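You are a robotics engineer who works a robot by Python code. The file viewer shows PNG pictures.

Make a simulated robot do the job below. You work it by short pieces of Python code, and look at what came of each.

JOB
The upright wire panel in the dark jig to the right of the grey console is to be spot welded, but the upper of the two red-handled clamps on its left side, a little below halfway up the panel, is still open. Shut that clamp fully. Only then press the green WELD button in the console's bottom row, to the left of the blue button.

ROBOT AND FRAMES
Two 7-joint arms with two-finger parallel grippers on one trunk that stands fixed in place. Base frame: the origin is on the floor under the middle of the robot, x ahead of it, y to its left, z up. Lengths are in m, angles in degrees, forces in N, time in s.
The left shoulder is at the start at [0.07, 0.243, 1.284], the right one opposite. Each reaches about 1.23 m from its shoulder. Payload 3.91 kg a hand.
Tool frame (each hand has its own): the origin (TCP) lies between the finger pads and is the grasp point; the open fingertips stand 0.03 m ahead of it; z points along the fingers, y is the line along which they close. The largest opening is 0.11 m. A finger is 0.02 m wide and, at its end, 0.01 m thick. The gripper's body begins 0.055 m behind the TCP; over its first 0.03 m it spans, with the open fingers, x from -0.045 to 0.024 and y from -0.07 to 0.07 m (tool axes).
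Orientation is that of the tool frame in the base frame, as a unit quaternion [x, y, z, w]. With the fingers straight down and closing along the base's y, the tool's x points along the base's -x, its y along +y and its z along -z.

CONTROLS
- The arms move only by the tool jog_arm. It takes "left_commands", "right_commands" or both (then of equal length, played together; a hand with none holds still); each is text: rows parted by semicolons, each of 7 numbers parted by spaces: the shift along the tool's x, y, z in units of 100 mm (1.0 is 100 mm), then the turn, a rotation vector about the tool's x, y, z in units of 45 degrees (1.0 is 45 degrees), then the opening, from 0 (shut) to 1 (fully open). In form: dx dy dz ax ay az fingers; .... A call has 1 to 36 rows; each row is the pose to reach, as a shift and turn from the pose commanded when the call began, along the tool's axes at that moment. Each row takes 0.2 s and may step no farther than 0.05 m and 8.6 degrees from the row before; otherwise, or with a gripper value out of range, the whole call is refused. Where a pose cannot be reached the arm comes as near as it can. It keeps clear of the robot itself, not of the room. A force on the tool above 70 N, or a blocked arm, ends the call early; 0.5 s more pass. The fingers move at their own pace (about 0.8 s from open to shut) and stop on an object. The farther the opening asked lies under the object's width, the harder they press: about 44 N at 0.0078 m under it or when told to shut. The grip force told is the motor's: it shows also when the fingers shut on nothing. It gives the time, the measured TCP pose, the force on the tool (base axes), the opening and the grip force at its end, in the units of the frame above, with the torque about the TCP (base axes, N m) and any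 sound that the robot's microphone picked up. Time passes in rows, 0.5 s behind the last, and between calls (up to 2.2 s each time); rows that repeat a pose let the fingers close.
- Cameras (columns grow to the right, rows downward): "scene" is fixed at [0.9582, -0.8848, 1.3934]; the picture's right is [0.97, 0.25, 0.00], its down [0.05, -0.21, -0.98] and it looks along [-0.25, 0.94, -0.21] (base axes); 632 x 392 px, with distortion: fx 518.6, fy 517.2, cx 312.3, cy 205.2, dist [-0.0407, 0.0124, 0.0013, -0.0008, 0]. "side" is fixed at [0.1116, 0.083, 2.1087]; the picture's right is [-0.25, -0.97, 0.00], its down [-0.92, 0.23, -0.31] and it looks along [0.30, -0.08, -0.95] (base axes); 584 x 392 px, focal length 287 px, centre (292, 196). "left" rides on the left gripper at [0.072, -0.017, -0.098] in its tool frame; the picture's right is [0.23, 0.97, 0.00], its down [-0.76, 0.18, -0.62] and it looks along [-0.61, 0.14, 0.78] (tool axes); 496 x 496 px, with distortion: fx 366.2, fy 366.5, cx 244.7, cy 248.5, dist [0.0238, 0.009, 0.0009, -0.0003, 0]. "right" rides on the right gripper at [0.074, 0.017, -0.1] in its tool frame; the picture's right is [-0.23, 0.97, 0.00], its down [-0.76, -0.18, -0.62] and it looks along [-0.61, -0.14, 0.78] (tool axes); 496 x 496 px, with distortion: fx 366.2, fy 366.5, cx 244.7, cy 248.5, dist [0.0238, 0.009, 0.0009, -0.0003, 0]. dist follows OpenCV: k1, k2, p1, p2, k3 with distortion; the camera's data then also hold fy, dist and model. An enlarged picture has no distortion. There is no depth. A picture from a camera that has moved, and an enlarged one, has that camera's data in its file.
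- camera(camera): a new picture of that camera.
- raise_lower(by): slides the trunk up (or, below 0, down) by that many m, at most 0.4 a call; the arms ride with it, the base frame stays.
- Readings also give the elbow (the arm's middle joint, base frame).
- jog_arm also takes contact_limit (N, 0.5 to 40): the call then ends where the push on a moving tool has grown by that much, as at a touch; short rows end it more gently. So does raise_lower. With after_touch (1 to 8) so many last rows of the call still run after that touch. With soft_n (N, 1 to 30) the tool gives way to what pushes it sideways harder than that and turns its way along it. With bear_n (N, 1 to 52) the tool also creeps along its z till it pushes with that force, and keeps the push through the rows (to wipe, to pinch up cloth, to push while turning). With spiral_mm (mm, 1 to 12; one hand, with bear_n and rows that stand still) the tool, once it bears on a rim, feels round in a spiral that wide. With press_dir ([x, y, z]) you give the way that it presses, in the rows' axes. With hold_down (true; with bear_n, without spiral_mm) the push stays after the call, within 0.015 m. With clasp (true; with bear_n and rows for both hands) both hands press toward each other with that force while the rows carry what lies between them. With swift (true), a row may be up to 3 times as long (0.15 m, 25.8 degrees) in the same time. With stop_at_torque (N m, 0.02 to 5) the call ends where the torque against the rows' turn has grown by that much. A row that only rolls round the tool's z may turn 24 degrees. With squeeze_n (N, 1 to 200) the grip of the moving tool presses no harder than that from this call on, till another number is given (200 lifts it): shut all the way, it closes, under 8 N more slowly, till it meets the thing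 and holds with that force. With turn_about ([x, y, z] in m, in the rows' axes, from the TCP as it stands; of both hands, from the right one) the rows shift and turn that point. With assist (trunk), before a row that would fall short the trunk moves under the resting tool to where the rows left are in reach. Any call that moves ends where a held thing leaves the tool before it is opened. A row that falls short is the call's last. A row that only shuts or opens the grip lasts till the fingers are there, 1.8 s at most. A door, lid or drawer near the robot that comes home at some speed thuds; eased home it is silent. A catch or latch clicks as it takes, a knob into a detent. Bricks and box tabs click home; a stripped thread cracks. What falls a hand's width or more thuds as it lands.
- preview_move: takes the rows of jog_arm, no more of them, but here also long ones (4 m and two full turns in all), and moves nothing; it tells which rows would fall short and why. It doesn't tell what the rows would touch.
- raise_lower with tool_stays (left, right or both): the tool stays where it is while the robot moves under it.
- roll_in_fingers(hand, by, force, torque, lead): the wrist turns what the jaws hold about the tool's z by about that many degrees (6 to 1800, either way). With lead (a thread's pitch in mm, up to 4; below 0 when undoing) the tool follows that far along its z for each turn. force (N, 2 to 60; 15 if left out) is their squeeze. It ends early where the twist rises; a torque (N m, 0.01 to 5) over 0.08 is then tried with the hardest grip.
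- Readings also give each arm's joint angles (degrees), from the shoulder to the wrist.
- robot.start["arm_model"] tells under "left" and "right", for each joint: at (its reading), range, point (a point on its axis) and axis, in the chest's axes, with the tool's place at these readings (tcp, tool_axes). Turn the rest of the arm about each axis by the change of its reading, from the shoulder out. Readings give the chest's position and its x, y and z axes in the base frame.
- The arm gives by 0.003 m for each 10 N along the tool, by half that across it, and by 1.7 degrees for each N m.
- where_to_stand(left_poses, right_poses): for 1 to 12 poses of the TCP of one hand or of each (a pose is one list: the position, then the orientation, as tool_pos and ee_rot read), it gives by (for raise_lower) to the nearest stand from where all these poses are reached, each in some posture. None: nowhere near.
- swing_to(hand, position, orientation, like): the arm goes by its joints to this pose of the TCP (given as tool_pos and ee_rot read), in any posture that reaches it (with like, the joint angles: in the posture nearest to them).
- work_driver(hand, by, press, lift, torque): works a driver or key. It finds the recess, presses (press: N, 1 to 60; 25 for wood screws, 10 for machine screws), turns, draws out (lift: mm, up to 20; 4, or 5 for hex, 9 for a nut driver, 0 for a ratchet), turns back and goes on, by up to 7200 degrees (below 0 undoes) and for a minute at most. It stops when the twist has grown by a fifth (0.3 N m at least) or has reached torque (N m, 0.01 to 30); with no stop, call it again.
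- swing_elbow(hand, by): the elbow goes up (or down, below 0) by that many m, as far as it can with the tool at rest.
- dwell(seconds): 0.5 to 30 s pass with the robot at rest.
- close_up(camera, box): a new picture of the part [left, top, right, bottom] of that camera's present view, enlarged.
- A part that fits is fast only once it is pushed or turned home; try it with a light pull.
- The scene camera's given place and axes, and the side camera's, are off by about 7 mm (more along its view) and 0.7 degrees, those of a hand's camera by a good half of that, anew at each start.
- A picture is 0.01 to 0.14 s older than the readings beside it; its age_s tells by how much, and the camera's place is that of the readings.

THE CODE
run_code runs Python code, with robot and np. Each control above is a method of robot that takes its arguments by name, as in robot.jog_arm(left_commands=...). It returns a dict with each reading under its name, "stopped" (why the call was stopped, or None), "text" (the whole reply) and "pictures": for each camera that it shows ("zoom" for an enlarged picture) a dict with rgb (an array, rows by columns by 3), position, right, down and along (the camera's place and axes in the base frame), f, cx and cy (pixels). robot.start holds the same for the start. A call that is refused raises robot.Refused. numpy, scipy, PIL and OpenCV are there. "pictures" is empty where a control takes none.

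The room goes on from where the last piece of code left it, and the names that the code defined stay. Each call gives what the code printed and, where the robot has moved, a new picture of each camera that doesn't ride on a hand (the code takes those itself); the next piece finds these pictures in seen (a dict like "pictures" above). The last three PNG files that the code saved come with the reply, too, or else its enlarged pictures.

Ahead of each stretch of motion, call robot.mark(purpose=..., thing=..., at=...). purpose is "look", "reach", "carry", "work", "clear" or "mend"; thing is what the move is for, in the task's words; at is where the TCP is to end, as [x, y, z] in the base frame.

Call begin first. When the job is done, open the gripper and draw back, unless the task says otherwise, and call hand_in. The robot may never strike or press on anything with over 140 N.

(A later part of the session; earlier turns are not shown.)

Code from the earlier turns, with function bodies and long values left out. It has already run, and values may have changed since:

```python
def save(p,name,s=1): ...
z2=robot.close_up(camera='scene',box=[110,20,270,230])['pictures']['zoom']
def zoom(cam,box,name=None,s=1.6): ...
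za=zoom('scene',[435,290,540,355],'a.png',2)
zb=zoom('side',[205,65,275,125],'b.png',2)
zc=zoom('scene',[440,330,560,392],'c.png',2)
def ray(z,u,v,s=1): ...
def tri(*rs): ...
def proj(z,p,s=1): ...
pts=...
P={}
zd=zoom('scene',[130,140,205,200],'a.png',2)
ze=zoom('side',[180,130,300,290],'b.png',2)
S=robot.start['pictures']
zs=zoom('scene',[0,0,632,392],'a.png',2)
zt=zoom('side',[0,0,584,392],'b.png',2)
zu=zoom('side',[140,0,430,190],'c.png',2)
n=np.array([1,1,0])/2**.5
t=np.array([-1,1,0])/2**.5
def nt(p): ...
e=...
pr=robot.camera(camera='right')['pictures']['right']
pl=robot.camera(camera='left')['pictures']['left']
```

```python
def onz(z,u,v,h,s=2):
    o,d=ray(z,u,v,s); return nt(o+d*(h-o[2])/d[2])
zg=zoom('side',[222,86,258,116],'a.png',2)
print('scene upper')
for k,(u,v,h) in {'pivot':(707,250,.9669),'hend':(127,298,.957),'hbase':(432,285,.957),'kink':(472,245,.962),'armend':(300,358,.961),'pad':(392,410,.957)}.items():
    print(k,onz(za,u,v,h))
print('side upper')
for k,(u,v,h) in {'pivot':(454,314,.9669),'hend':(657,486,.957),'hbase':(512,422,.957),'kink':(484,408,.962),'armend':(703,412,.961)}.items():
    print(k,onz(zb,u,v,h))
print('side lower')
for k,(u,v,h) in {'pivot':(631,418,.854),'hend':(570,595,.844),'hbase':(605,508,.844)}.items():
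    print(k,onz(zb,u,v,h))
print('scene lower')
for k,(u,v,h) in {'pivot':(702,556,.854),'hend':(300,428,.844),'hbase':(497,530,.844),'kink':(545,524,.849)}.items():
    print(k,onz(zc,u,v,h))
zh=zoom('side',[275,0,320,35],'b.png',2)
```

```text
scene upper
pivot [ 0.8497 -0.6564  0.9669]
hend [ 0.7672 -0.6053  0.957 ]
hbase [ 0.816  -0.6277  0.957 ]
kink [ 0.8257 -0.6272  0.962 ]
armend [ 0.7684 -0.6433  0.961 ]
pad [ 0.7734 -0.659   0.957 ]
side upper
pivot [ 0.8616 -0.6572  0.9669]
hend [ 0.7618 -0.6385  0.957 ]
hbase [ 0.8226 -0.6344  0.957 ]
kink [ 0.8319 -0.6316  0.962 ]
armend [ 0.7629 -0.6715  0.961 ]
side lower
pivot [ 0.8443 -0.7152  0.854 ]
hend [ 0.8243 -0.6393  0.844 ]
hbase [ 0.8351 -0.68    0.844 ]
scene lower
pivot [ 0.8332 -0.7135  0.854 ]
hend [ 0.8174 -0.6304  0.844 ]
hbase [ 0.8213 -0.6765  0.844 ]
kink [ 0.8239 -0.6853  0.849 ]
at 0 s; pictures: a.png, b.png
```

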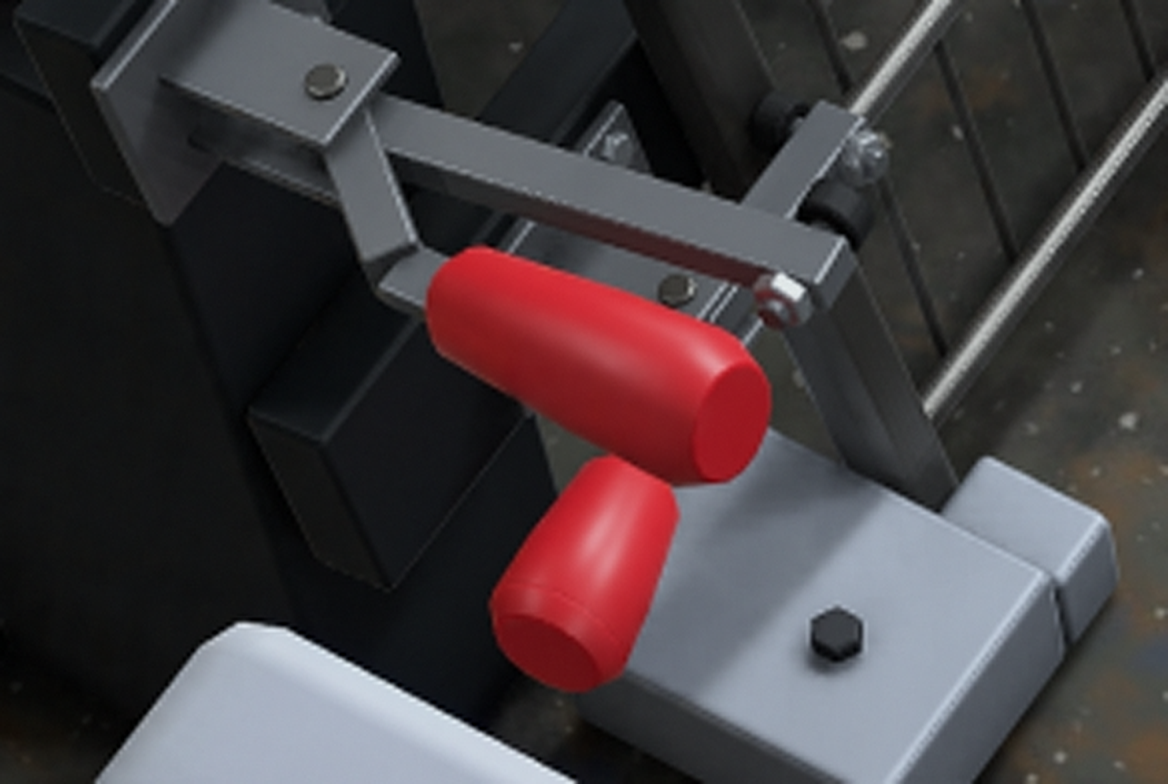

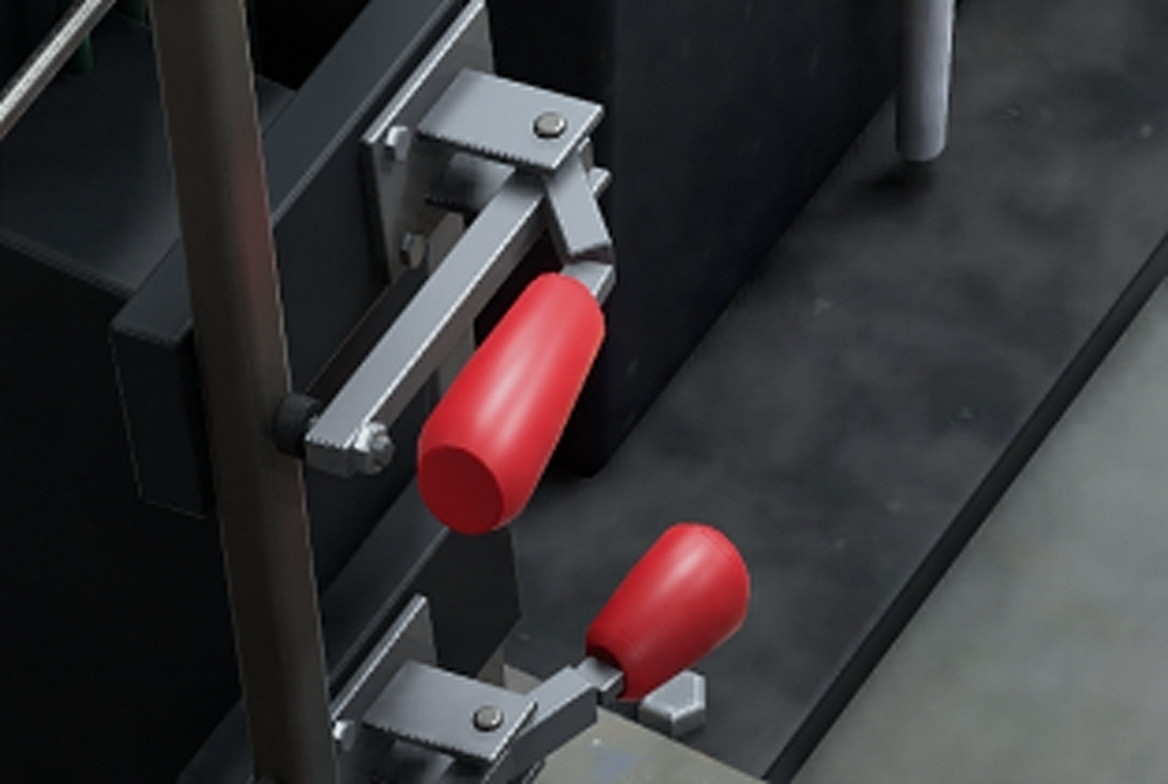

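```python
from scipy.spatial.transform import Rotation as Rot, Slerp
def line2(zA,a1,a2,zB,b1,b2,s=2):
    oa,d1=ray(zA,*a1,s);_,d2=ray(zA,*a2,s);ob,e1=ray(zB,*b1,s);_,e2=ray(zB,*b2,s)
    na=np.cross(d1,d2);nb=np.cross(e1,e2);d=np.cross(na,nb);d/=np.linalg.norm(d);d*=np.sign(d[2])
    p=np.linalg.solve(np.array([na,nb,[0,0,1]]),[na@oa,nb@ob,0.955]);return nt(p),nt(d)
print('tube',line2(zs,(1108,450),(1066,760),zu,(262,10),(420,340)))
print('post far edge',line2(zs,(560,20),(570,640),zu,(85,0),(300,490)))
B=np.array([n,t,[0,0,1]]).T   # nt -> base
def ori(yaw,pitch,roll):
    # yaw from +n toward +t, pitch down; roll 0: tool x down, 180: tool x up
    y,p=np.radians([yaw,pitch])
    z=np.array([np.cos(y)*np.cos(p),np.sin(y)*np.cos(p),-np.sin(p)])
    yy=np.array([-np.sin(y),np.cos(y),0]); x=np.cross(yy,z)
    return B@np.array([x,yy,z]).T@Rot.from_euler('z',roll,degrees=True).as_matrix()
AM=robot.start['arm_model']['right']
def fk(q,chest=np.array([0.0078,0,1.2827]),CA=np.array(robot.start['chest axes']).T):
    R=np.eye(3);p=np.zeros(3);pts=[];ax=[]
    for i in range(7):
        a=np.array(AM['axis'][i]);a=a/np.linalg.norm(a);c=np.array(AM['point'][i])
        pts.append(R@c+p);ax.append(R@a)
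        Ri=Rot.from_rotvec(a*np.radians(q[i]-AM['at'][i])).as_matrix()
        p=p+R@(c-Ri@c);R=R@Ri
    tcp=R@np.array(AM['tcp'])+p; Rt=R@np.array(AM['tool_axes']).T
    return chest+CA@tcp,CA@Rt,[chest+CA@x for x in pts],[CA@a for a in ax]
q0=np.array(robot.start['right_joint angles']);print(fk(q0)[:2])
rng=np.array(AM['range'])
def ik(p,R,q,it=30):
    q=q.copy()
    for _ in range(it):
        pc,Rc,pts,ax=fk(q)
        e=np.r_[p-pc,0.3*Rot.from_matrix(R@Rc.T).as_rotvec()]
        if np.linalg.norm(e)<1e-4:break
        J=np.array([np.r_[np.cross(a,pc-c),0.3*a] for a,c in zip(ax,pts)]).T
        dq=J.T@np.linalg.solve(J@J.T+1e-4*np.eye(6),e)
        q=np.clip(q+np.degrees(dq),rng[:,0],rng[:,1])
    return q,np.linalg.norm(e)
def sim(way,q,N=15):
    for (p,R) in way:
        p0,R0=fk(q)[:2];sl=Slerp([0,1],Rot.from_matrix([R0,R]));m=0
        for s in np.linspace(0,1,N+1)[1:]:
            q,e=ik(p0+(p-p0)*s,sl(s).as_matrix(),q);m=max(m,e)
        pts=fk(q)[2]
        print('  q',q.round(0),'err %.3f'%m,'turn %.0f'%np.degrees(Rot.from_matrix(R@R0.T).magnitude()),'elb',nt(pts[3]).round(2),'wr',nt(pts[5]).round(2))
    return q
for roll in (0,90,-90,180):
    print(roll)
    sim([(B@[0.70,-0.57,0.97],ori(-35,9,roll)),(B@[0.78,-0.74,0.965],ori(0,9,roll)),(B@[0.25,-0.5,1.15],ori(20,5,roll)),(B@[0.325,-0.10,1.21],ori(35,0,roll))],q0)
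```

```text
tube (array([ 0.8742, -0.7557,  0.955 ]), array([0.1594, 0.0737, 0.9845]))
post far edge (array([ 0.5634, -0.2967,  0.955 ]), array([-0.0074, -0.0068,  0.9999]))
(array([ 0.5157, -0.1408,  1.4568]), array([[-1.    , -0.0001,  0.005 ],
       [-0.    ,  1.    , -0.0007],
       [-0.005 , -0.0007, -1.    ]]))
0
  q [ 108.   -4. -147.   94. -164.   67.  -28.] err 0.050 turn 81 elb [ 0.29 -0.54  1.42] wr [ 0.56 -0.43  1.02]
  q [ 100.    5. -147.   74. -164.   41.    7.] err 0.399 turn 41 elb [ 0.24 -0.62  1.34] wr [ 0.59 -0.63  0.99]
  q [  71.   80.  -87.  142. -150.   -4. -136.] err 0.230 turn 89 elb [-0.41 -0.68  1.24] wr [ 0.07 -0.56  1.17]
  q [  41.   22.  -69.  144. -164.   51. -143.] err 0.168 turn 16 elb [ 0.   -0.59  0.9 ] wr [ 0.25 -0.24  1.16]
90
  q [ 108.   -4. -147.   94. -164.   67.   62.] err 0.079 turn 109 elb [ 0.29 -0.54  1.42] wr [ 0.56 -0.43  1.02]
  q [ 100.    5. -147.   74. -164.   41.   97.] err 0.399 turn 41 elb [ 0.24 -0.62  1.34] wr [ 0.59 -0.63  0.99]
  q [  71.   80.  -87.  142. -150.   -4.  -46.] err 0.230 turn 89 elb [-0.41 -0.68  1.24] wr [ 0.07 -0.56  1.17]
  q [  41.   22.  -69.  144. -164.   51.  -53.] err 0.168 turn 16 elb [ 0.   -0.59  0.9 ] wr [ 0.25 -0.24  1.16]
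-90
  q [ 108.   -4. -147.   94. -164.   67. -118.] err 0.050 turn 121 elb [ 0.29 -0.54  1.42] wr [ 0.56 -0.43  1.02]
  q [ 100.    5. -147.   74. -164.   41.  -83.] err 0.399 turn 41 elb [ 0.24 -0.62  1.34] wr [ 0.59 -0.63  0.99]
  q [  59.   80.  -75.  142. -164.   -4. -172.] err 0.230 turn 89 elb [-0.41 -0.67  1.23] wr [ 0.07 -0.57  1.17]
  q [  75.   26.  -97.  144. -164.   56. -172.] err 0.293 turn 43 elb [ 0.08 -0.71  1.15] wr [ 0.25 -0.24  1.17]
180
  q [  17.  -23.    5.   96. -164.   33.  -33.] err 0.133 turn 172 elb [ 0.15 -0.2   0.82] wr [ 0.46 -0.57  0.96]
  q [  42.   -5.   -7.   62. -120.   42.  -57.] err 0.000 turn 32 elb [ 0.19 -0.45  0.91] wr [ 0.59 -0.74  0.99]
  q [  5.  15.  10. 142. -97.  76. -27.] err 0.000 turn 20 elb [-0.17 -0.38  0.77] wr [ 0.07 -0.56  1.17]
  q [  -2.   -7.  -46.  144. -145.   77.  -17.] err 0.148 turn 16 elb [-0.05 -0.16  0.75] wr [ 0.25 -0.2   1.15]
at 0 s; pictures: none, as the robot has not moved
```

```python
def ikpref(p,R,q,qp,it=60):
    q=q.copy()
    for i in range(it):
        pc,Rc,pts,ax=fk(q)
        e=np.r_[p-pc,0.3*Rot.from_matrix(R@Rc.T).as_rotvec()]
        J=np.array([np.r_[np.cross(a,pc-c),0.3*a] for a,c in zip(ax,pts)]).T
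        Jp=J.T@np.linalg.inv(J@J.T+1e-4*np.eye(6))
        dq=Jp@e
        if i<it-8:
            mid=rng.mean(1);half=(rng[:,1]-rng[:,0])/2
            g=np.radians(qp-q)*0.15-0.3*((q-mid)/half)**7
            dq+=(np.eye(7)-Jp@J)@g
        dq*=min(1,0.3/max(1e-9,np.abs(dq).max()))
        q=np.clip(q+np.degrees(dq),rng[:,0],rng[:,1])
    return q,np.linalg.norm(e)
rs=np.random.default_rng(0)
for name,p,yaw,pit in (('pre',[0.70,-0.57,0.97],-35,9),('end',[0.78,-0.74,0.965],0,9),('btn35',[0.325,-0.10,1.21],35,0),('btn45',[0.328,-0.104,1.21],45,0)):
    print(name)
    out=[]
    for k in range(10):
        qs=np.array([60,30,-40,90,rs.uniform(-150,150),rs.uniform(-90,90),0.]) if k else q0
        q,e=ikpref(B@p,ori(yaw,pit,0),qs,qs)
        if e<1e-3:
            pts=fk(q)[2];print('  ',q.round(0),'elb',nt(pts[3]).round(2),'wr',nt(pts[5]).round(2))
```

```text
pre
   [ 27.   0. -35.  94. -26. -45.  38.] elb [ 0.08 -0.4   0.82] wr [ 0.55 -0.46  1.  ]
   [ 30.   5. -40.  94. -26. -47.  45.] elb [ 0.08 -0.44  0.83] wr [ 0.55 -0.46  1.  ]
   [ 59.  21. -80.  94. 161.  61. -95.] elb [ 0.08 -0.65  1.02] wr [ 0.55 -0.46  1.  ]
   [ 23.  -7. -26.  94. -25. -40.  26.] elb [ 0.11 -0.33  0.8 ] wr [ 0.55 -0.46  1.  ]
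   [ 22.  -9. -24.  94. -24. -40.  23.] elb [ 0.11 -0.31  0.8 ] wr [ 0.55 -0.46  1.  ]
   [ 32.   7. -43.  94. -26. -48.  49.] elb [ 0.07 -0.47  0.84] wr [ 0.55 -0.46  1.  ]
   [ 32.   6. -42.  94. -26. -48.  48.] elb [ 0.07 -0.46  0.84] wr [ 0.55 -0.46  1.  ]
   [ 28.   2. -37.  94. -26. -46.  41.] elb [ 0.08 -0.42  0.82] wr [ 0.55 -0.46  1.  ]
   [ 56.  20. -77.  94. 160.  60. -98.] elb [ 0.08 -0.64  1.  ] wr [ 0.55 -0.46  1.  ]
end
   [  72.   21.  -90.   62. -132.   -5. -151.] elb [ 0.11 -0.68  1.12] wr [ 0.59 -0.74  0.99]
   [ 68.  21. -83.  62.  -0.   4.  72.] elb [ 0.11 -0.67  1.09] wr [ 0.59 -0.74  0.99]
   [  69.   21.  -85.   62. -162.   -4. -124.] elb [ 0.11 -0.68  1.1 ] wr [ 0.59 -0.74  0.99]
   [ 72.  21. -91.  62.  55.   6.  23.] elb [ 0.11 -0.68  1.13] wr [ 0.59 -0.74  0.99]
   [ 71.  21. -89.  62.  46.   5.  31.] elb [ 0.11 -0.68  1.12] wr [ 0.59 -0.74  0.99]
   [  81.   20. -109.   62.   86.   15.    6.] elb [ 0.14 -0.69  1.19] wr [ 0.59 -0.74  0.99]
   [ 73.  21. -92.  62.  57.   6.  22.] elb [ 0.11 -0.68  1.13] wr [ 0.59 -0.74  0.99]
   [ 50.  12. -43.  62.  82. -22. -44.] elb [ 0.12 -0.58  0.96] wr [ 0.59 -0.74  0.99]
   [  43.   -1.  -16.   62. -115.   38.  127.] elb [ 0.17 -0.49  0.91] wr [ 0.59 -0.74  0.99]
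   [ 70.  21. -87.  62.  34.   4.  41.] elb [ 0.11 -0.68  1.11] wr [ 0.59 -0.74  0.99]
btn35
btn45
at 0 s; pictures: none, as the robot has not moved
```

```python
def boxd(p,lo,hi): return np.linalg.norm(np.maximum(0,np.maximum(np.array(lo)-p,p-np.array(hi))))
OBS={'console':([0.365,-0.297,1.13],[0.485,0.16,1.52]),'post':([0.43,-0.30,0],[0.565,-0.2,2.2]),'estop':([0.315,-0.245,1.31],[0.37,-0.2,1.36]),'jig':([0.86,-1.3,0],[1.1,-0.6,1.6]),'top':([0.80,-1.3,1.3],[1.1,-0.6,1.6]),'table':([0.5,-1.35,0],[1.2,-0.55,0.80])}
def spheres(q):
    p,R,pts,ax=fk(q);S=[]
    for s in np.linspace(0,1,8): S+= [(pts[1]+(pts[3]-pts[1])*s,.07),(pts[3]+(pts[5]-pts[3])*s,.06)]
    for c,r in (([0,0,.02],.015),([0,.06,.02],.015),([0,-.06,.02],.015),([-.01,.05,-.08],.04),([-.01,-.05,-.08],.04),([.074,.017,-.1],.03),([0,0,-.13],.05)): S.append((p+R@np.array(c),r))
    return S
def clear(q):
    S=spheres(q);return {k:round(min(boxd(nt(c),*b)-r for c,r in S),3) for k,b in OBS.items()}
qs=np.array([50,18,-68,98,-22,-58,-105.])
qpre,e=ikpref(B@[0.68,-0.555,0.985],ori(-35,9,180),qs,qs);print(qpre,e)
pa=fk(q0)[0];pb=fk(qpre)[0]
for s in np.linspace(0,1,11):
    q=q0+(qpre-q0)*s;p,R,_,_=fk(q)
    print(round(s,1),nt(p).round(2),nt(R[:,2]).round(2),'off %.2f'%(np.linalg.norm(np.cross(p-pa,pb-pa))/np.linalg.norm(pb-pa)),clear(q))
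def rows_from(poses,p0,R0):
    out=[]
    for p,R,g in poses:
        d=R0.T@(p-p0)*10; a=np.degrees(Rot.from_matrix(R0.T@R).as_rotvec())/45
        out.append(' '.join('%.4f'%x for x in [*d,*a,g]))
    return '; '.join(out)
def pose(r,h='right'): return np.array(r[h+'_tool_pos']),Rot.from_quat(r[h+'_ee_rot']).as_matrix()
p0,R0=pose(robot.start)
for roll in (0,90,-90,180):
    r=robot.preview_move(right_commands=rows_from([(B@[0.68,-0.555,0.985],ori(-35,9,roll),0)],p0,R0));print(roll,r)
def P7(p,R): return [*map(float,p),*map(float,Rot.from_matrix(R).as_quat())]
for yaw,pit in ((45,0),(45,-20),(30,-30),(35,-20),(30,-20),(55,0),(45,20),(30,30),(20,-30)):
  for roll in (180,90,-90):
    R=ori(yaw,pit,roll);p=B@[0.345,-0.083,1.211]-0.03*R[:,2]
    print(yaw,pit,roll,robot.where_to_stand(right_poses=[P7(p,R)])['text'])
```

```text
[  50.1166   20.1204  -69.1953   98.3042  -20.8439  -60.7529 -105.4112] 1.5554650636050903e-16
0.0 [ 0.27 -0.46  1.46] [ 0. -0. -1.] off 0.00 {'console': np.float64(0.111), 'post': np.float64(0.143), 'estop': np.float64(0.178), 'jig': np.float64(0.537), 'top': np.float64(0.479), 'table': np.float64(0.662)}
0.1 [ 0.33 -0.42  1.42] [ 0.1   0.33 -0.94] off 0.06 {'console': np.float64(0.064), 'post': np.float64(0.081), 'estop': np.float64(0.131), 'jig': np.float64(0.488), 'top': np.float64(0.432), 'table': np.float64(0.615)}
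0.2 [ 0.39 -0.39  1.41] [ 0.2   0.62 -0.76] off 0.11 {'console': np.float64(0.032), 'post': np.float64(0.029), 'estop': np.float64(0.121), 'jig': np.float64(0.441), 'top': np.float64(0.386), 'table': np.float64(0.579)}
0.3 [ 0.45 -0.36  1.4 ] [ 0.31  0.81 -0.5 ] off 0.16 {'console': np.float64(0.024), 'post': np.float64(0.02), 'estop': np.float64(0.114), 'jig': np.float64(0.392), 'top': np.float64(0.338), 'table': np.float64(0.567)}
0.4 [ 0.52 -0.36  1.4 ] [ 0.45  0.87 -0.21] off 0.20 {'console': np.float64(0.026), 'post': np.float64(0.023), 'estop': np.float64(0.137), 'jig': np.float64(0.34), 'top': np.float64(0.287), 'table': np.float64(0.54)}
0.5 [ 0.58 -0.38  1.38] [0.61 0.79 0.06] off 0.22 {'console': np.float64(0.069), 'post': np.float64(0.022), 'estop': np.float64(0.187), 'jig': np.float64(0.29), 'top': np.float64(0.236), 'table': np.float64(0.484)}
0.6 [ 0.63 -0.41  1.35] [0.77 0.59 0.24] off 0.22 {'console': np.float64(0.11), 'post': np.float64(0.069), 'estop': np.float64(0.223), 'jig': np.float64(0.231), 'top': np.float64(0.188), 'table': np.float64(0.419)}
0.7 [ 0.68 -0.46  1.29] [0.9  0.3  0.31] off 0.21 {'console': np.float64(0.143), 'post': np.float64(0.104), 'estop': np.float64(0.253), 'jig': np.float64(0.167), 'top': np.float64(0.119), 'table': np.float64(0.352)}
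0.8 [ 0.7 -0.5  1.2] [ 0.97 -0.02  0.25] off 0.16 {'console': np.float64(0.145), 'post': np.float64(0.128), 'estop': np.float64(0.271), 'jig': np.float64(0.133), 'top': np.float64(0.107), 'table': np.float64(0.287)}
0.9 [ 0.7  -0.54  1.1 ] [ 0.94 -0.32  0.08] off 0.09 {'console': np.float64(0.129), 'post': np.float64(0.117), 'estop': np.float64(0.298), 'jig': np.float64(0.133), 'top': np.float64(0.204), 'table': np.float64(0.221)}
1.0 [ 0.68 -0.55  0.98] [ 0.81 -0.57 -0.16] off 0.00 {'console': np.float64(0.134), 'post': np.float64(0.087), 'estop': np.float64(0.329), 'jig': np.float64(0.139), 'top': np.float64(0.283), 'table': np.float64(0.148)}
0 {'stopped': None, 'text': 'right hand would fall short: row 1 (row 1: joint 3, 5 at its end (1 is at the shoulder); short by 0.061 m and 8.0 degrees; another posture of the arm reaches the last pose; with assist the robot looks for a place from which the rows are in reach)', 'right hand would fall short': 'row 1 (row 1: joint 3, 5 at its end (1 is at the shoulder); short by 0.061 m and 8.0 degrees; another posture of the arm reaches the last pose; with assist the robot looks for a place from which the rows are in reach)', 'pictures': {}}
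90 {'stopped': None, 'text': 'right hand would fall short: row 1 (row 1: joint 5 at its end (1 is at the shoulder); short by 0.133 m and 24.0 degrees; another posture of the arm reaches the last pose; with assist the robot looks for a place from which the rows are in reach)', 'right hand would fall short': 'row 1 (row 1: joint 5 at its end (1 is at the shoulder); short by 0.133 m and 24.0 degrees; another posture of the arm reaches the last pose; with assist the robot looks for a place from which the rows are in reach)', 'pictures': {}}
-90 {'stopped': None, 'text': 'right hand would fall short: row 1 (row 1: joint 3, 5 at its end (1 is at the shoulder); short by 0.039 m and 8.0 degrees; another posture of the arm reaches the last pose; with assist the robot looks for a place from which the rows are in reach)', 'right hand would fall short': 'row 1 (row 1: joint 3, 5 at its end (1 is at the shoulder); short by 0.039 m and 8.0 degrees; another posture of the arm reaches the last pose; with assist the robot looks for a place from which the rows are in reach)', 'pictures': {}}
180 {'stopped': None, 'text': 'right hand would fall short: row 1 (row 1: joint 5 at its end (1 is at the shoulder); short by 0.128 m and 35.0 degrees; another posture of the arm reaches the last pose; with assist the robot looks for a place from which the rows are in reach)', 'right hand would fall short': 'row 1 (row 1: joint 5 at its end (1 is at the shoulder); short by 0.128 m and 35.0 degrees; another posture of the arm reaches the last pose; with assist the robot looks for a place from which the rows are in reach)', 'pictures': {}}
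45 0 180 by: 0.2
45 0 90 by: 0.2
45 0 -90 by: 0.2
45 -20 180 by: 0.1
45 -20 90 by: 0.1
45 -20 -90 by: 0.1
30 -30 180 by: 0.1
30 -30 90 by: 0.1
30 -30 -90 by: 0.1
35 -20 180 by: 0.2
35 -20 90 by: 0.2
35 -20 -90 by: 0.2
30 -20 180 by: 0.2
30 -20 90 by: 0.2
30 -20 -90 by: 0.2
55 0 180 by: 0.2
55 0 90 by: 0.2
55 0 -90 by: 0.2
45 20 180 by: -0.3
45 20 90 by: -0.3
45 20 -90 by: -0.3
30 30 180 by: -0.3
30 30 90 by: -0.3
30 30 -90 by: -0.3
20 -30 180 by: 0.1
20 -30 90 by: 0.2
20 -30 -90 by: 0.1
at 0 s; pictures: scene, side
```

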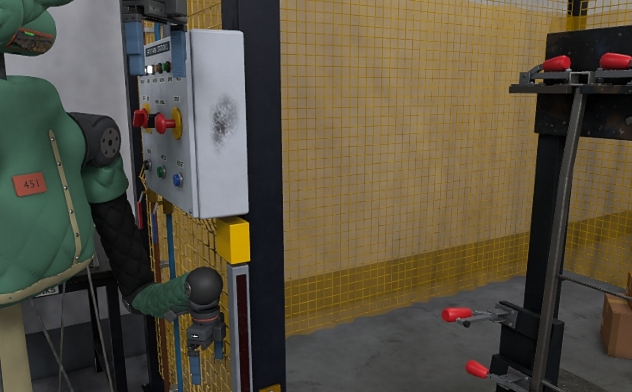

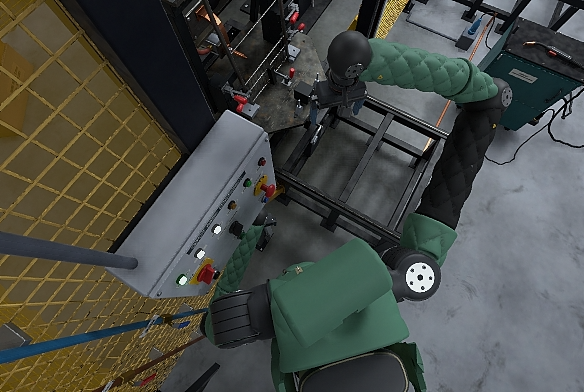

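```python
for pit in (-25,-30,-35,-40,-45,-50,-55):
  o=[]
  for yaw in (0,15,30,40,50,60):
    R=ori(yaw,pit,90);p=B@[0.345,-0.083,1.211]-0.03*R[:,2]
    p2=p-B@[0.025,0,0]
    o.append((yaw,int(np.degrees(np.arccos(R[:,2]@n))),robot.where_to_stand(right_poses=[P7(p,R)])['by'],robot.where_to_stand(right_poses=[P7(p,R),P7(p2,R)])['by']))
  print(pit,o)
```

```text
-25 [(0, 25, -0.5, -0.5), (15, 28, 0.2, 0.2), (30, 38, 0.1, 0.2), (40, 46, 0.1, 0.2), (50, 54, 0.1, 0.1), (60, 63, 0.0, 0.1)]
-30 [(0, 30, -0.5, -0.5), (15, 33, 0.2, 0.2), (30, 41, 0.1, 0.2), (40, 48, 0.1, 0.1), (50, 56, 0.1, 0.1), (60, 64, 0.0, 0.1)]
-35 [(0, 35, -0.5, -0.5), (15, 37, -0.5, -0.5), (30, 44, 0.1, -0.5), (40, 51, 0.1, 0.1), (50, 58, 0.0, 0.1), (60, 65, 0.0, 0.0)]
-40 [(0, 40, -0.5, -0.5), (15, 42, -0.5, -0.5), (30, 48, 0.1, -0.5), (40, 54, 0.0, 0.1), (50, 60, 0.0, 0.0), (60, 67, 0.0, 0.0)]
-45 [(0, 45, -0.5, -0.5), (15, 46, -0.5, -0.5), (30, 52, 0.0, -0.5), (40, 57, 0.0, 0.0), (50, 62, 0.0, 0.0), (60, 69, 0.0, 0.0)]
-50 [(0, 50, 0.1, -0.5), (15, 51, 0.0, -0.5), (30, 56, 0.0, 0.0), (40, 60, 0.0, 0.0), (50, 65, 0.0, 0.0), (60, 71, 0.0, 0.0)]
-55 [(0, 55, 0.0, -0.5), (15, 56, 0.0, -0.5), (30, 60, 0.0, 0.0), (40, 63, 0.0, 0.0), (50, 68, 0.0, 0.0), (60, 73, 0.0, 0.0)]
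at 0 s; pictures: scene, side
```

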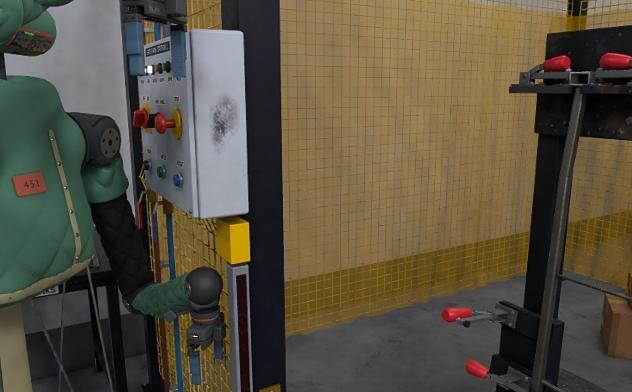

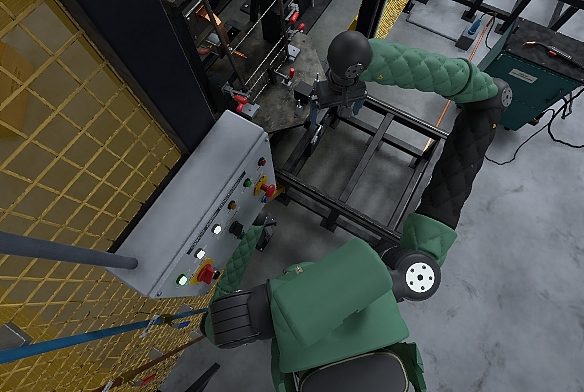

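```python
def swingcheck(qa,qb,verbose=False):
    pa=fk(qa)[0];pb=fk(qb)[0];m={};off=0
    for s in np.linspace(0,1,21):
        q=qa+(qb-qa)*s;p,R,pts,_=fk(q);c=clear(q)
        for k in c:m[k]=min(m.get(k,9),float(c[k]))
        off=max(off,np.linalg.norm(np.cross(p-pa,pb-pa))/np.linalg.norm(pb-pa))
        if verbose: print(round(s,2),nt(p).round(2),nt(R[:,2]).round(2),nt(pts[3]).round(2),min(c.values()))
    return round(off,3),m
for yaw,pit in ((-30,15),(-25,20),(-20,20),(-20,30),(-30,30)):
  for qs in ([30,-5,-10,90,-140,45,-45.],[40,5,-35,90,-150,45,-45.]):
    qs=np.array(qs)
    R=ori(yaw,pit,180);p=B@[0.70,-0.57,0.99]
    q,e=ikpref(p,R,qs,qs)
    print(yaw,pit,q.round(0),'%.3f'%e,nt(fk(q)[2][3]).round(2),swingcheck(q0,q))
print('button')
def ori_btn(yaw,pit):
    z=ori(yaw,pit,0)[:,2]; x=-n+(n@z)*z; x/=np.linalg.norm(x); return np.array([x,np.cross(z,x),z]).T
for yaw,pit in ((40,-45),(30,-50),(50,-40)):
  R=ori_btn(yaw,pit);p=B@[0.33,-0.083,1.211]-0.03*R[:,2]
  for qs in ([20,10,-10,135,-100,45,-45.],[30,30,-30,135,-100,45,-45.],[30,30,-30,135,0,-45,-100.]):
    qs=np.array(qs);q,e=ikpref(p,R,qs,qs);print(yaw,pit,q.round(0),'%.3f'%e,nt(fk(q)[2][3]).round(2),clear(q)['console'])
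```

```text
-30 15 [  20.  -23.   -9.   98. -164.   46.  -10.] 0.145 [ 0.17 -0.21  0.83] (np.float64(0.198), {'console': 0.04, 'post': 0.022, 'estop': 0.159, 'jig': 0.108, 'top': 0.095, 'table': 0.165})
-30 15 [  21.  -17.  -15.   98. -164.   47.   -1.] 0.151 [ 0.15 -0.26  0.82] (np.float64(0.173), {'console': 0.05, 'post': 0.044, 'estop': 0.16, 'jig': 0.112, 'top': 0.109, 'table': 0.162})
-25 20 [  26.   -6.  -24.   97. -164.   54.    8.] 0.108 [ 0.12 -0.36  0.82] (np.float64(0.136), {'console': 0.07, 'post': 0.071, 'estop': 0.169, 'jig': 0.12, 'top': 0.119, 'table': 0.159})
-25 20 [  29.    0.  -30.   97. -164.   54.   17.] 0.105 [ 0.1  -0.41  0.83] (np.float64(0.119), {'console': 0.077, 'post': 0.08, 'estop': 0.174, 'jig': 0.127, 'top': 0.128, 'table': 0.152})
-20 20 [  26.   -7.  -22.   97. -164.   53.   -0.] 0.066 [ 0.12 -0.35  0.82] (np.float64(0.147), {'console': 0.07, 'post': 0.071, 'estop': 0.171, 'jig': 0.116, 'top': 0.106, 'table': 0.164})
-20 20 [  28.   -2.  -26.   97. -164.   52.    6.] 0.064 [ 0.1  -0.39  0.82] (np.float64(0.133), {'console': 0.075, 'post': 0.079, 'estop': 0.174, 'jig': 0.121, 'top': 0.114, 'table': 0.16})
-20 30 [  36.    5.  -36.   96. -164.   63.   17.] 0.036 [ 0.1  -0.48  0.86] (np.float64(0.107), {'console': 0.086, 'post': 0.092, 'estop': 0.178, 'jig': 0.132, 'top': 0.133, 'table': 0.157})
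-20 30 [  38.    9.  -40.   96. -164.   62.   22.] 0.027 [ 0.09 -0.51  0.88] (np.float64(0.101), {'console': 0.089, 'post': 0.097, 'estop': 0.178, 'jig': 0.132, 'top': 0.141, 'table': 0.158})
-30 30 [  46.   14.  -53.   96. -164.   66.   44.] 0.066 [ 0.09 -0.57  0.93] (np.float64(0.086), {'console': 0.091, 'post': 0.103, 'estop': 0.178, 'jig': 0.14, 'top': 0.15, 'table': 0.141})
-30 30 [  49.   16.  -57.   96. -164.   66.   49.] 0.056 [ 0.09 -0.6   0.95] (np.float64(0.084), {'console': 0.092, 'post': 0.106, 'estop': 0.178, 'jig': 0.139, 'top': 0.15, 'table': 0.143})
button
40 -45 [ -17.   -2.  -44.  143.  -82.   40. -127.] 0.000 [-0.18 -0.09  0.76] 0.025
40 -45 [  21.   22.  -72.  143. -128.  -13.  -73.] 0.000 [-0.11 -0.48  0.81] 0.025
40 -45 [   2.   14.  -57.  143.  -56.   14. -148.] 0.000 [-0.16 -0.32  0.75] 0.025
30 -50 [ -25.   -7.  -44.  142.  -78.   40. -130.] 0.000 [-0.2  -0.02  0.79] 0.026
30 -50 [  15.   19.  -72.  142. -129.  -17.  -71.] 0.000 [-0.12 -0.42  0.78] 0.026
30 -50 [  -8.    8.  -55.  142.  -53.   18. -151.] 0.000 [-0.19 -0.22  0.75] 0.026
50 -40 [ -11.    0.  -42.  143.  -84.   43. -125.] 0.000 [-0.16 -0.15  0.75] 0.025
50 -40 [  31.   26.  -76.  143. -129.  -12.  -71.] 0.000 [-0.08 -0.56  0.86] 0.025
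50 -40 [  12.   19.  -59.  143.  -57.   14. -147.] 0.000 [-0.13 -0.41  0.78] 0.025
at 0 s; pictures: none, as the robot has not moved
```

```python
def design(qe,pe,Re,N=22,bulge=0.03,lead=1.0):
    out=[]
    Rend=fk(qe)[1];Rst=fk(q0)[1]
    for k in range(1,N+1):
        s=k/N
        R=fk(q0+(qe-q0)*s)[1]
        p=p0+(pe-p0)*s-t*bulge*np.sin(np.pi*s)
        out.append((p,R,max(0,1-s*2)))
    out[-1]=(pe,Re,0)
    return out
def steps(poses,p,R):
    a=[];b=[]
    for P_,R_,g in poses:
        a.append(np.linalg.norm(P_-p));b.append(np.degrees(Rot.from_matrix(R.T@R_).magnitude()));p,R=P_,R_
    return round(max(a),4),round(max(b),2)
def follow(poses,q,verbose=False):
    m=0;c=9;mj=0
    for p,R,g in poses:
        qn,e=ik(p,R,q);mj=max(mj,np.abs(qn-q).max());q=qn;m=max(m,e);c=min(c,min(clear(q).values()))
        if verbose: print(q.round(0),nt(fk(q)[2][3]).round(2),nt(p).round(2),nt(R[:,2]).round(2),min(clear(q).values()))
    return q.round(0),round(m,3),c,round(mj)
pe=B@[0.68,-0.555,0.985]
for roll,q7 in ((180,-105),(-90,-15)):
  for qs in ([50,18,-68,98,-22,-58,q7],[65,24,-85,98,-18,-62,q7+15]):
    qs=np.array(qs,float);Re=ori(-35,9,roll)
    qe,e=ikpref(pe,Re,qs,qs)
    ps=design(qe,pe,Re,N=28)
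    print(roll,qe.round(0),steps(ps,p0,R0),follow(ps,q0))
    print('   ',robot.preview_move(right_commands=rows_from(ps,p0,R0))['text'])
```

```text
180 [  50.   20.  -69.   98.  -21.  -61. -105.] (np.float64(0.0231), np.float64(7.55)) (array([  41.,   16.,  -58.,   98.,  -23.,  -57., -116.]), np.float64(0.0), np.float64(0.087), 9)
    every row is in reach
180 [ 63.  23. -85.  98. -17. -65. -92.] (np.float64(0.0231), np.float64(7.12)) (array([  55.,   22.,  -75.,   98.,  -19.,  -62., -100.]), np.float64(0.0), np.float64(0.087), 10)
    every row is in reach
-90 [ 49.  20. -68.  98. -21. -60. -17.] (np.float64(0.0231), np.float64(9.13)) (array([ 23.,  -3., -31.,  98., -25., -45., -59.]), np.float64(0.0), np.float64(0.066), 7)
    right hand would fall short: row 22, 23, 24, 25, 26, 27, 28 (row 22: joint 3, 5 at its end (1 is at the shoulder); short by 0.005 m and 62.0 degrees; another posture of the arm reaches the last pose; with assist the robot looks for a place from which the rows are in reach)
-90 [ 62.  23. -85.  98. -17. -65.  -2.] (np.float64(0.0231), np.float64(9.16)) (array([ 34.,  10., -47.,  98., -25., -53., -38.]), np.float64(0.0), np.float64(0.087), 7)
    right hand would fall short: row 21, 22, 23, 24, 25, 26, 27, 28 (row 21: joint 3, 5 at its end (1 is at the shoulder); short by 0.005 m and 71.0 degrees; another posture of the arm reaches the last pose; with assist the robot looks for a place from which the rows are in reach)
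at 0 s; pictures: scene, side
```

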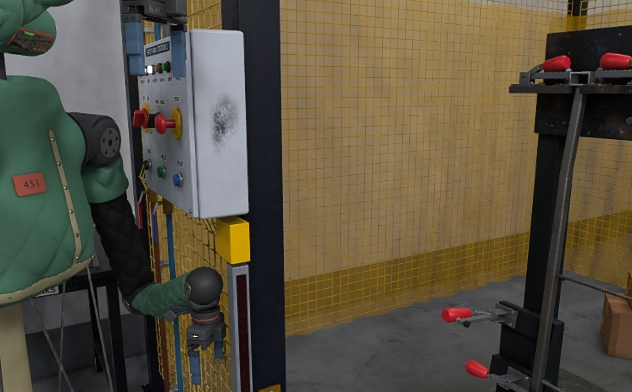

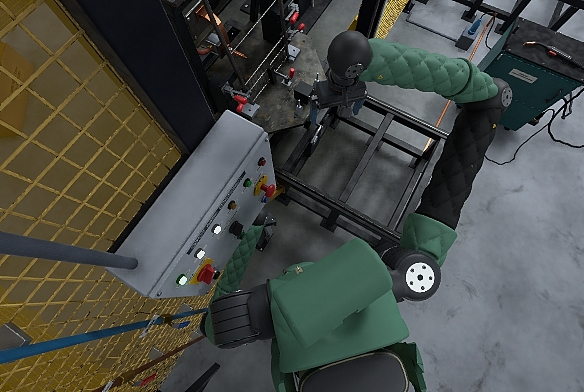

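```python
C=np.array([0.855,-0.654,0.954]);tilt=np.radians(9)
def frame(tilt): return np.array([np.cos(tilt),0,-np.sin(tilt)]),np.array([0,1.,0]),np.array([np.sin(tilt),0,np.cos(tilt)])
en,et,ea=frame(tilt)
def uw(phi):
    f=np.radians(phi);return -et*np.cos(f)-en*np.sin(f), -en*np.cos(f)+et*np.sin(f)
def orj(yaw):   # tool in the clamp's plane, camera up
    y=np.radians(yaw);z=en*np.cos(y)+et*np.sin(y);x=ea;return B@np.array([x,np.cross(z,x),z]).T
def sweep_pose(phi,yaw,uc=0.085,wc=0.047,corner=0.008):
    u,w=uw(phi);R=orj(yaw);c=B@(C+uc*u+wc*w)
    # tool y points to the right here; the right edge of the tip touches
    return c-R[:,2]*0.03-R[:,1]*corner,R,0
print(B.T@orj(-35),B.T@ori(-35,9,180))
qs=np.array([63,23,-85,98,-17,-65,-92.])
Re=orj(-35);qe,e=ikpref(pe,Re,qs,qs);app=design(qe,pe,Re,N=28)
for yend in (-15,-10,0):
    sw=[sweep_pose(f,-35+(yend+35)*(86-f)/86) for f in np.linspace(92,0,8)]
    Rb=ori_btn(40,-45);pb=B@[0.33,-0.083,1.211]-0.03*Rb[:,2]
    back=[(B@[0.62,-0.68,0.99],orj(yend),0),(B@[0.38,-0.50,1.08],ori(10,-15,180),0),(B@[0.28,-0.27,1.14],ori_btn(35,-40),0),(pb,Rb,0)]
    print(yend,robot.preview_move(right_commands=rows_from(app[1::2]+sw+back,p0,R0))['text'])
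    q=follow(app,q0)[0];follow(sw,q,True)
```

```text
[[ 0.1564 -0.5665  0.8091]
 [ 0.     -0.8192 -0.5736]
 [ 0.9877  0.0897 -0.1281]] [[ 0.1281 -0.5736  0.8091]
 [-0.0897 -0.8192 -0.5665]
 [ 0.9877  0.     -0.1564]]
-15 every row is in reach
[  57.   15.  -76.   85.  -23.  -58. -102.] [ 0.12 -0.61  1.  ] [ 0.75 -0.58  0.97] [ 0.8  -0.59 -0.13] 0.064
[  57.   18.  -76.   86.  -21.  -53. -102.] [ 0.1  -0.63  1.01] [ 0.74 -0.6   0.97] [ 0.83 -0.55 -0.13] 0.063
[  58.   20.  -76.   86.  -19.  -48. -102.] [ 0.09 -0.64  1.02] [ 0.74 -0.62  0.97] [ 0.85 -0.5  -0.14] 0.062
[  59.   21.  -76.   84.  -18.  -42. -101.] [ 0.08 -0.65  1.03] [ 0.74 -0.65  0.97] [ 0.88 -0.46 -0.14] 0.063
[  60.   22.  -76.   82.  -17.  -36. -101.] [ 0.08 -0.66  1.04] [ 0.74 -0.67  0.97] [ 0.9  -0.41 -0.14] 0.061
[  61.   22.  -76.   78.  -15.  -30. -101.] [ 0.08 -0.66  1.04] [ 0.75 -0.69  0.97] [ 0.92 -0.36 -0.15] 0.054
[  63.   21.  -77.   74.  -14.  -24. -101.] [ 0.09 -0.66  1.05] [ 0.76 -0.71  0.97] [ 0.94 -0.31 -0.15] 0.043
[  64.   20.  -77.   69.  -14.  -17. -100.] [ 0.1  -0.66  1.06] [ 0.78 -0.72  0.97] [ 0.95 -0.26 -0.15] 0.029
-10 every row is in reach
[  57.   15.  -76.   85.  -23.  -58. -102.] [ 0.12 -0.61  1.  ] [ 0.75 -0.58  0.97] [ 0.79 -0.6  -0.13] 0.064
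[  57.   18.  -76.   86.  -21.  -53. -102.] [ 0.1  -0.63  1.01] [ 0.74 -0.6   0.97] [ 0.83 -0.54 -0.13] 0.063
[  58.   20.  -76.   86.  -19.  -47. -102.] [ 0.09 -0.65  1.02] [ 0.74 -0.62  0.97] [ 0.86 -0.49 -0.14] 0.064
[  59.   22.  -76.   84.  -17.  -40. -102.] [ 0.08 -0.66  1.03] [ 0.74 -0.65  0.97] [ 0.89 -0.43 -0.14] 0.065
[  61.   23.  -76.   82.  -16.  -33. -101.] [ 0.07 -0.66  1.04] [ 0.74 -0.67  0.97] [ 0.92 -0.37 -0.15] 0.064
[  62.   23.  -77.   78.  -14.  -26. -101.] [ 0.07 -0.67  1.05] [ 0.75 -0.69  0.97] [ 0.94 -0.3  -0.15] 0.058
[  63.   22.  -78.   73.  -13.  -18. -101.] [ 0.08 -0.67  1.06] [ 0.76 -0.71  0.97] [ 0.96 -0.24 -0.15] 0.048
[  65.   21.  -78.   68.  -12.  -11. -101.] [ 0.1  -0.67  1.07] [ 0.78 -0.73  0.97] [ 0.97 -0.17 -0.15] 0.034
0 every row is in reach
[  57.   15.  -76.   85.  -23.  -59. -102.] [ 0.13 -0.61  1.  ] [ 0.75 -0.58  0.97] [ 0.78 -0.61 -0.12] 0.063
[  58.   18.  -76.   86.  -20.  -52. -102.] [ 0.1  -0.63  1.01] [ 0.74 -0.6   0.97] [ 0.84 -0.53 -0.13] 0.064
[  59.   21.  -76.   86.  -18.  -44. -102.] [ 0.08 -0.65  1.02] [ 0.74 -0.63  0.97] [ 0.88 -0.45 -0.14] 0.066
[  60.   23.  -76.   84.  -16.  -35. -102.] [ 0.07 -0.66  1.04] [ 0.74 -0.65  0.97] [ 0.92 -0.36 -0.15] 0.07
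[  62.   24.  -77.   81.  -13.  -26. -102.] [ 0.06 -0.67  1.05] [ 0.74 -0.67  0.97] [ 0.95 -0.28 -0.15] 0.07
[  63.   24.  -79.   77.  -11.  -17. -102.] [ 0.07 -0.68  1.06] [ 0.75 -0.7   0.97] [ 0.97 -0.19 -0.15] 0.066
[  65.   23.  -80.   71.  -10.   -7. -101.] [ 0.08 -0.68  1.08] [ 0.76 -0.72  0.97] [ 0.98 -0.09 -0.16] 0.058
[  67.   21.  -82.   64.   -8.    3. -101.] [ 0.1  -0.67  1.09] [ 0.78 -0.73  0.97] [ 0.99  0.   -0.16] 0.046
at 0 s; pictures: scene, side
```

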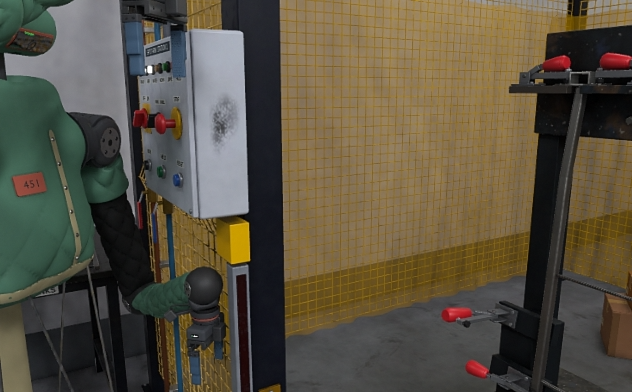

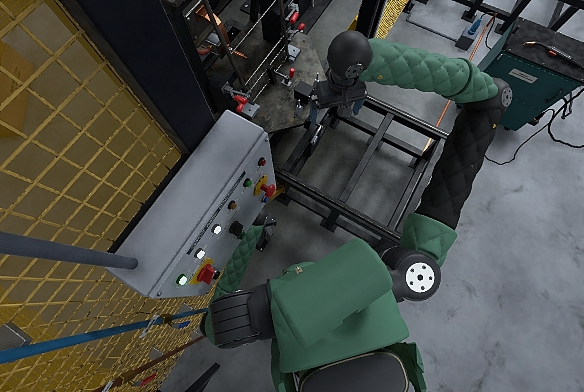

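```python
robot.mark(purpose='reach',thing='upper red-handled clamp',at=[float(x) for x in pe])
print(steps(app,p0,R0))
r=robot.jog_arm(right_commands=rows_from(app,p0,R0))
print(r['text'])
cmd=(pe.copy(),Re.copy())
h1=robot.camera(camera='right')['pictures']['right'];save(h1,'a.png',2)
print(nt(pose(r)[0]))
```

```text
(np.float64(0.0231), np.float64(7.03))
t: 6.8
left_tool_pos: [0.4288, 0.1526, 0.7688]
left_ee_rot: [0.0, 1.0, 0.0, -0.001]
left_wrist_force: [0.2, -0.2, 0.6]
left_wrist_torque: [-0.02, 0.06, 0.0]
left_width: 0.1101
left_gripper_force: 0.0
left_joint angles: [-5.0, 23.4, -27.6, 132.8, 19.9, -115.3, 40.1]
left_elbow: [0.0577, 0.442, 0.7796]
right_tool_pos: [0.8725, 0.0881, 0.9866]
right_ee_rot: [0.745, 0.096, 0.66, -0.026]
right_wrist_force: [-0.2, -0.4, 0.0]
right_wrist_torque: [-0.01, 0.0, -0.01]
right_width: 0.0002
right_gripper_force: 33.7
right_joint angles: [46.4, 18.9, -64.9, 99.4, -24.4, -59.9, -113.5]
right_elbow: [0.4598, -0.3841, 0.9325]
right joints allow a turn about the tool's z of: [120.0, -130.0]
trunk travel left (down, up): [-0.729, 0.211]
chest position: [0.0074, 0.0017, 1.2827]
chest axes: [[1.0, 0.0002, -0.0068], [-0.0002, 1.0, -0.001], [0.0068, 0.001, 1.0]]
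[ 0.6792 -0.5547  0.9866]
at 7 s; pictures: scene, side, a.png
```

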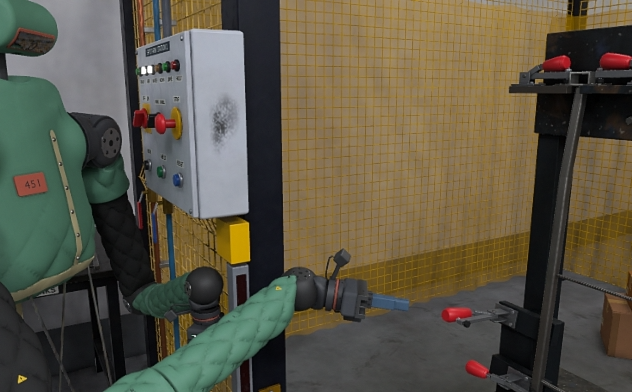

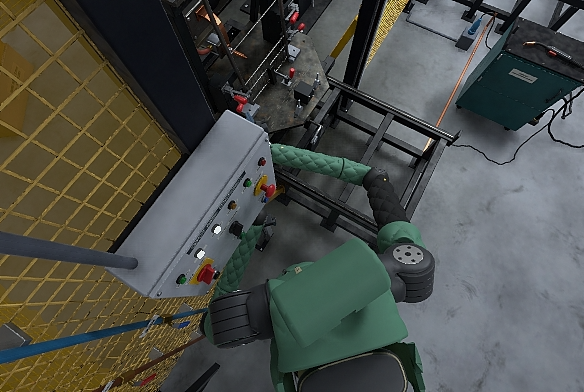

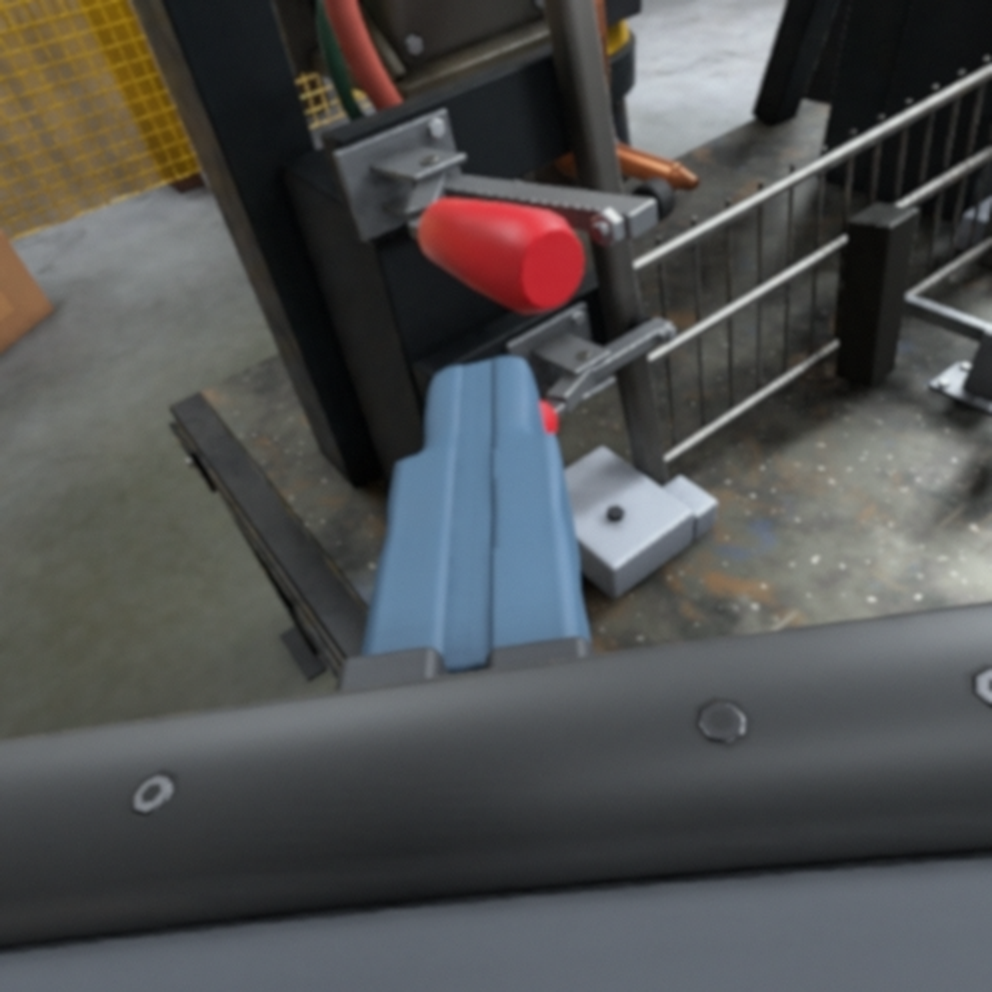

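```python
hz=zoom('right',[150,40,350,240],'a.png',2)
sz=zoom('scene',[380,280,530,350],'b.png',2)
pm,Rm=pose(r)
for nm,off in (('tip',[0,0,.03]),('tip top right',[.01,.01,.03]),('tip bot right',[-.01,.01,.03]),('tip top left',[.01,-.01,.03])):
    print(nm,proj(sz,pm+Rm@off,2),proj(hz,pm+Rm@off,2))
for k in ('pivotU','hendU','bolt','armend','plateTL','plateTR'): print(k,proj(hz,P[k],2))
```

```text
tip [254.713  293.6179] [459.0877 766.8559]
tip top right [266.1826 266.4232] [555.1058 631.259 ]
tip bot right [252.541  347.4572] [602.4172 844.495 ]
tip top left [256.8492 240.6668] [306.4694 684.1851]
pivotU [317.7506 178.4864]
hendU [631.4263 436.7596]
bolt [333.0975 101.8892]
armend [835.9716 299.0482]
plateTL [ 80.7673 171.2285]
plateTR [352.9686  58.869 ]
at 7 s; pictures: a.png, b.png
```

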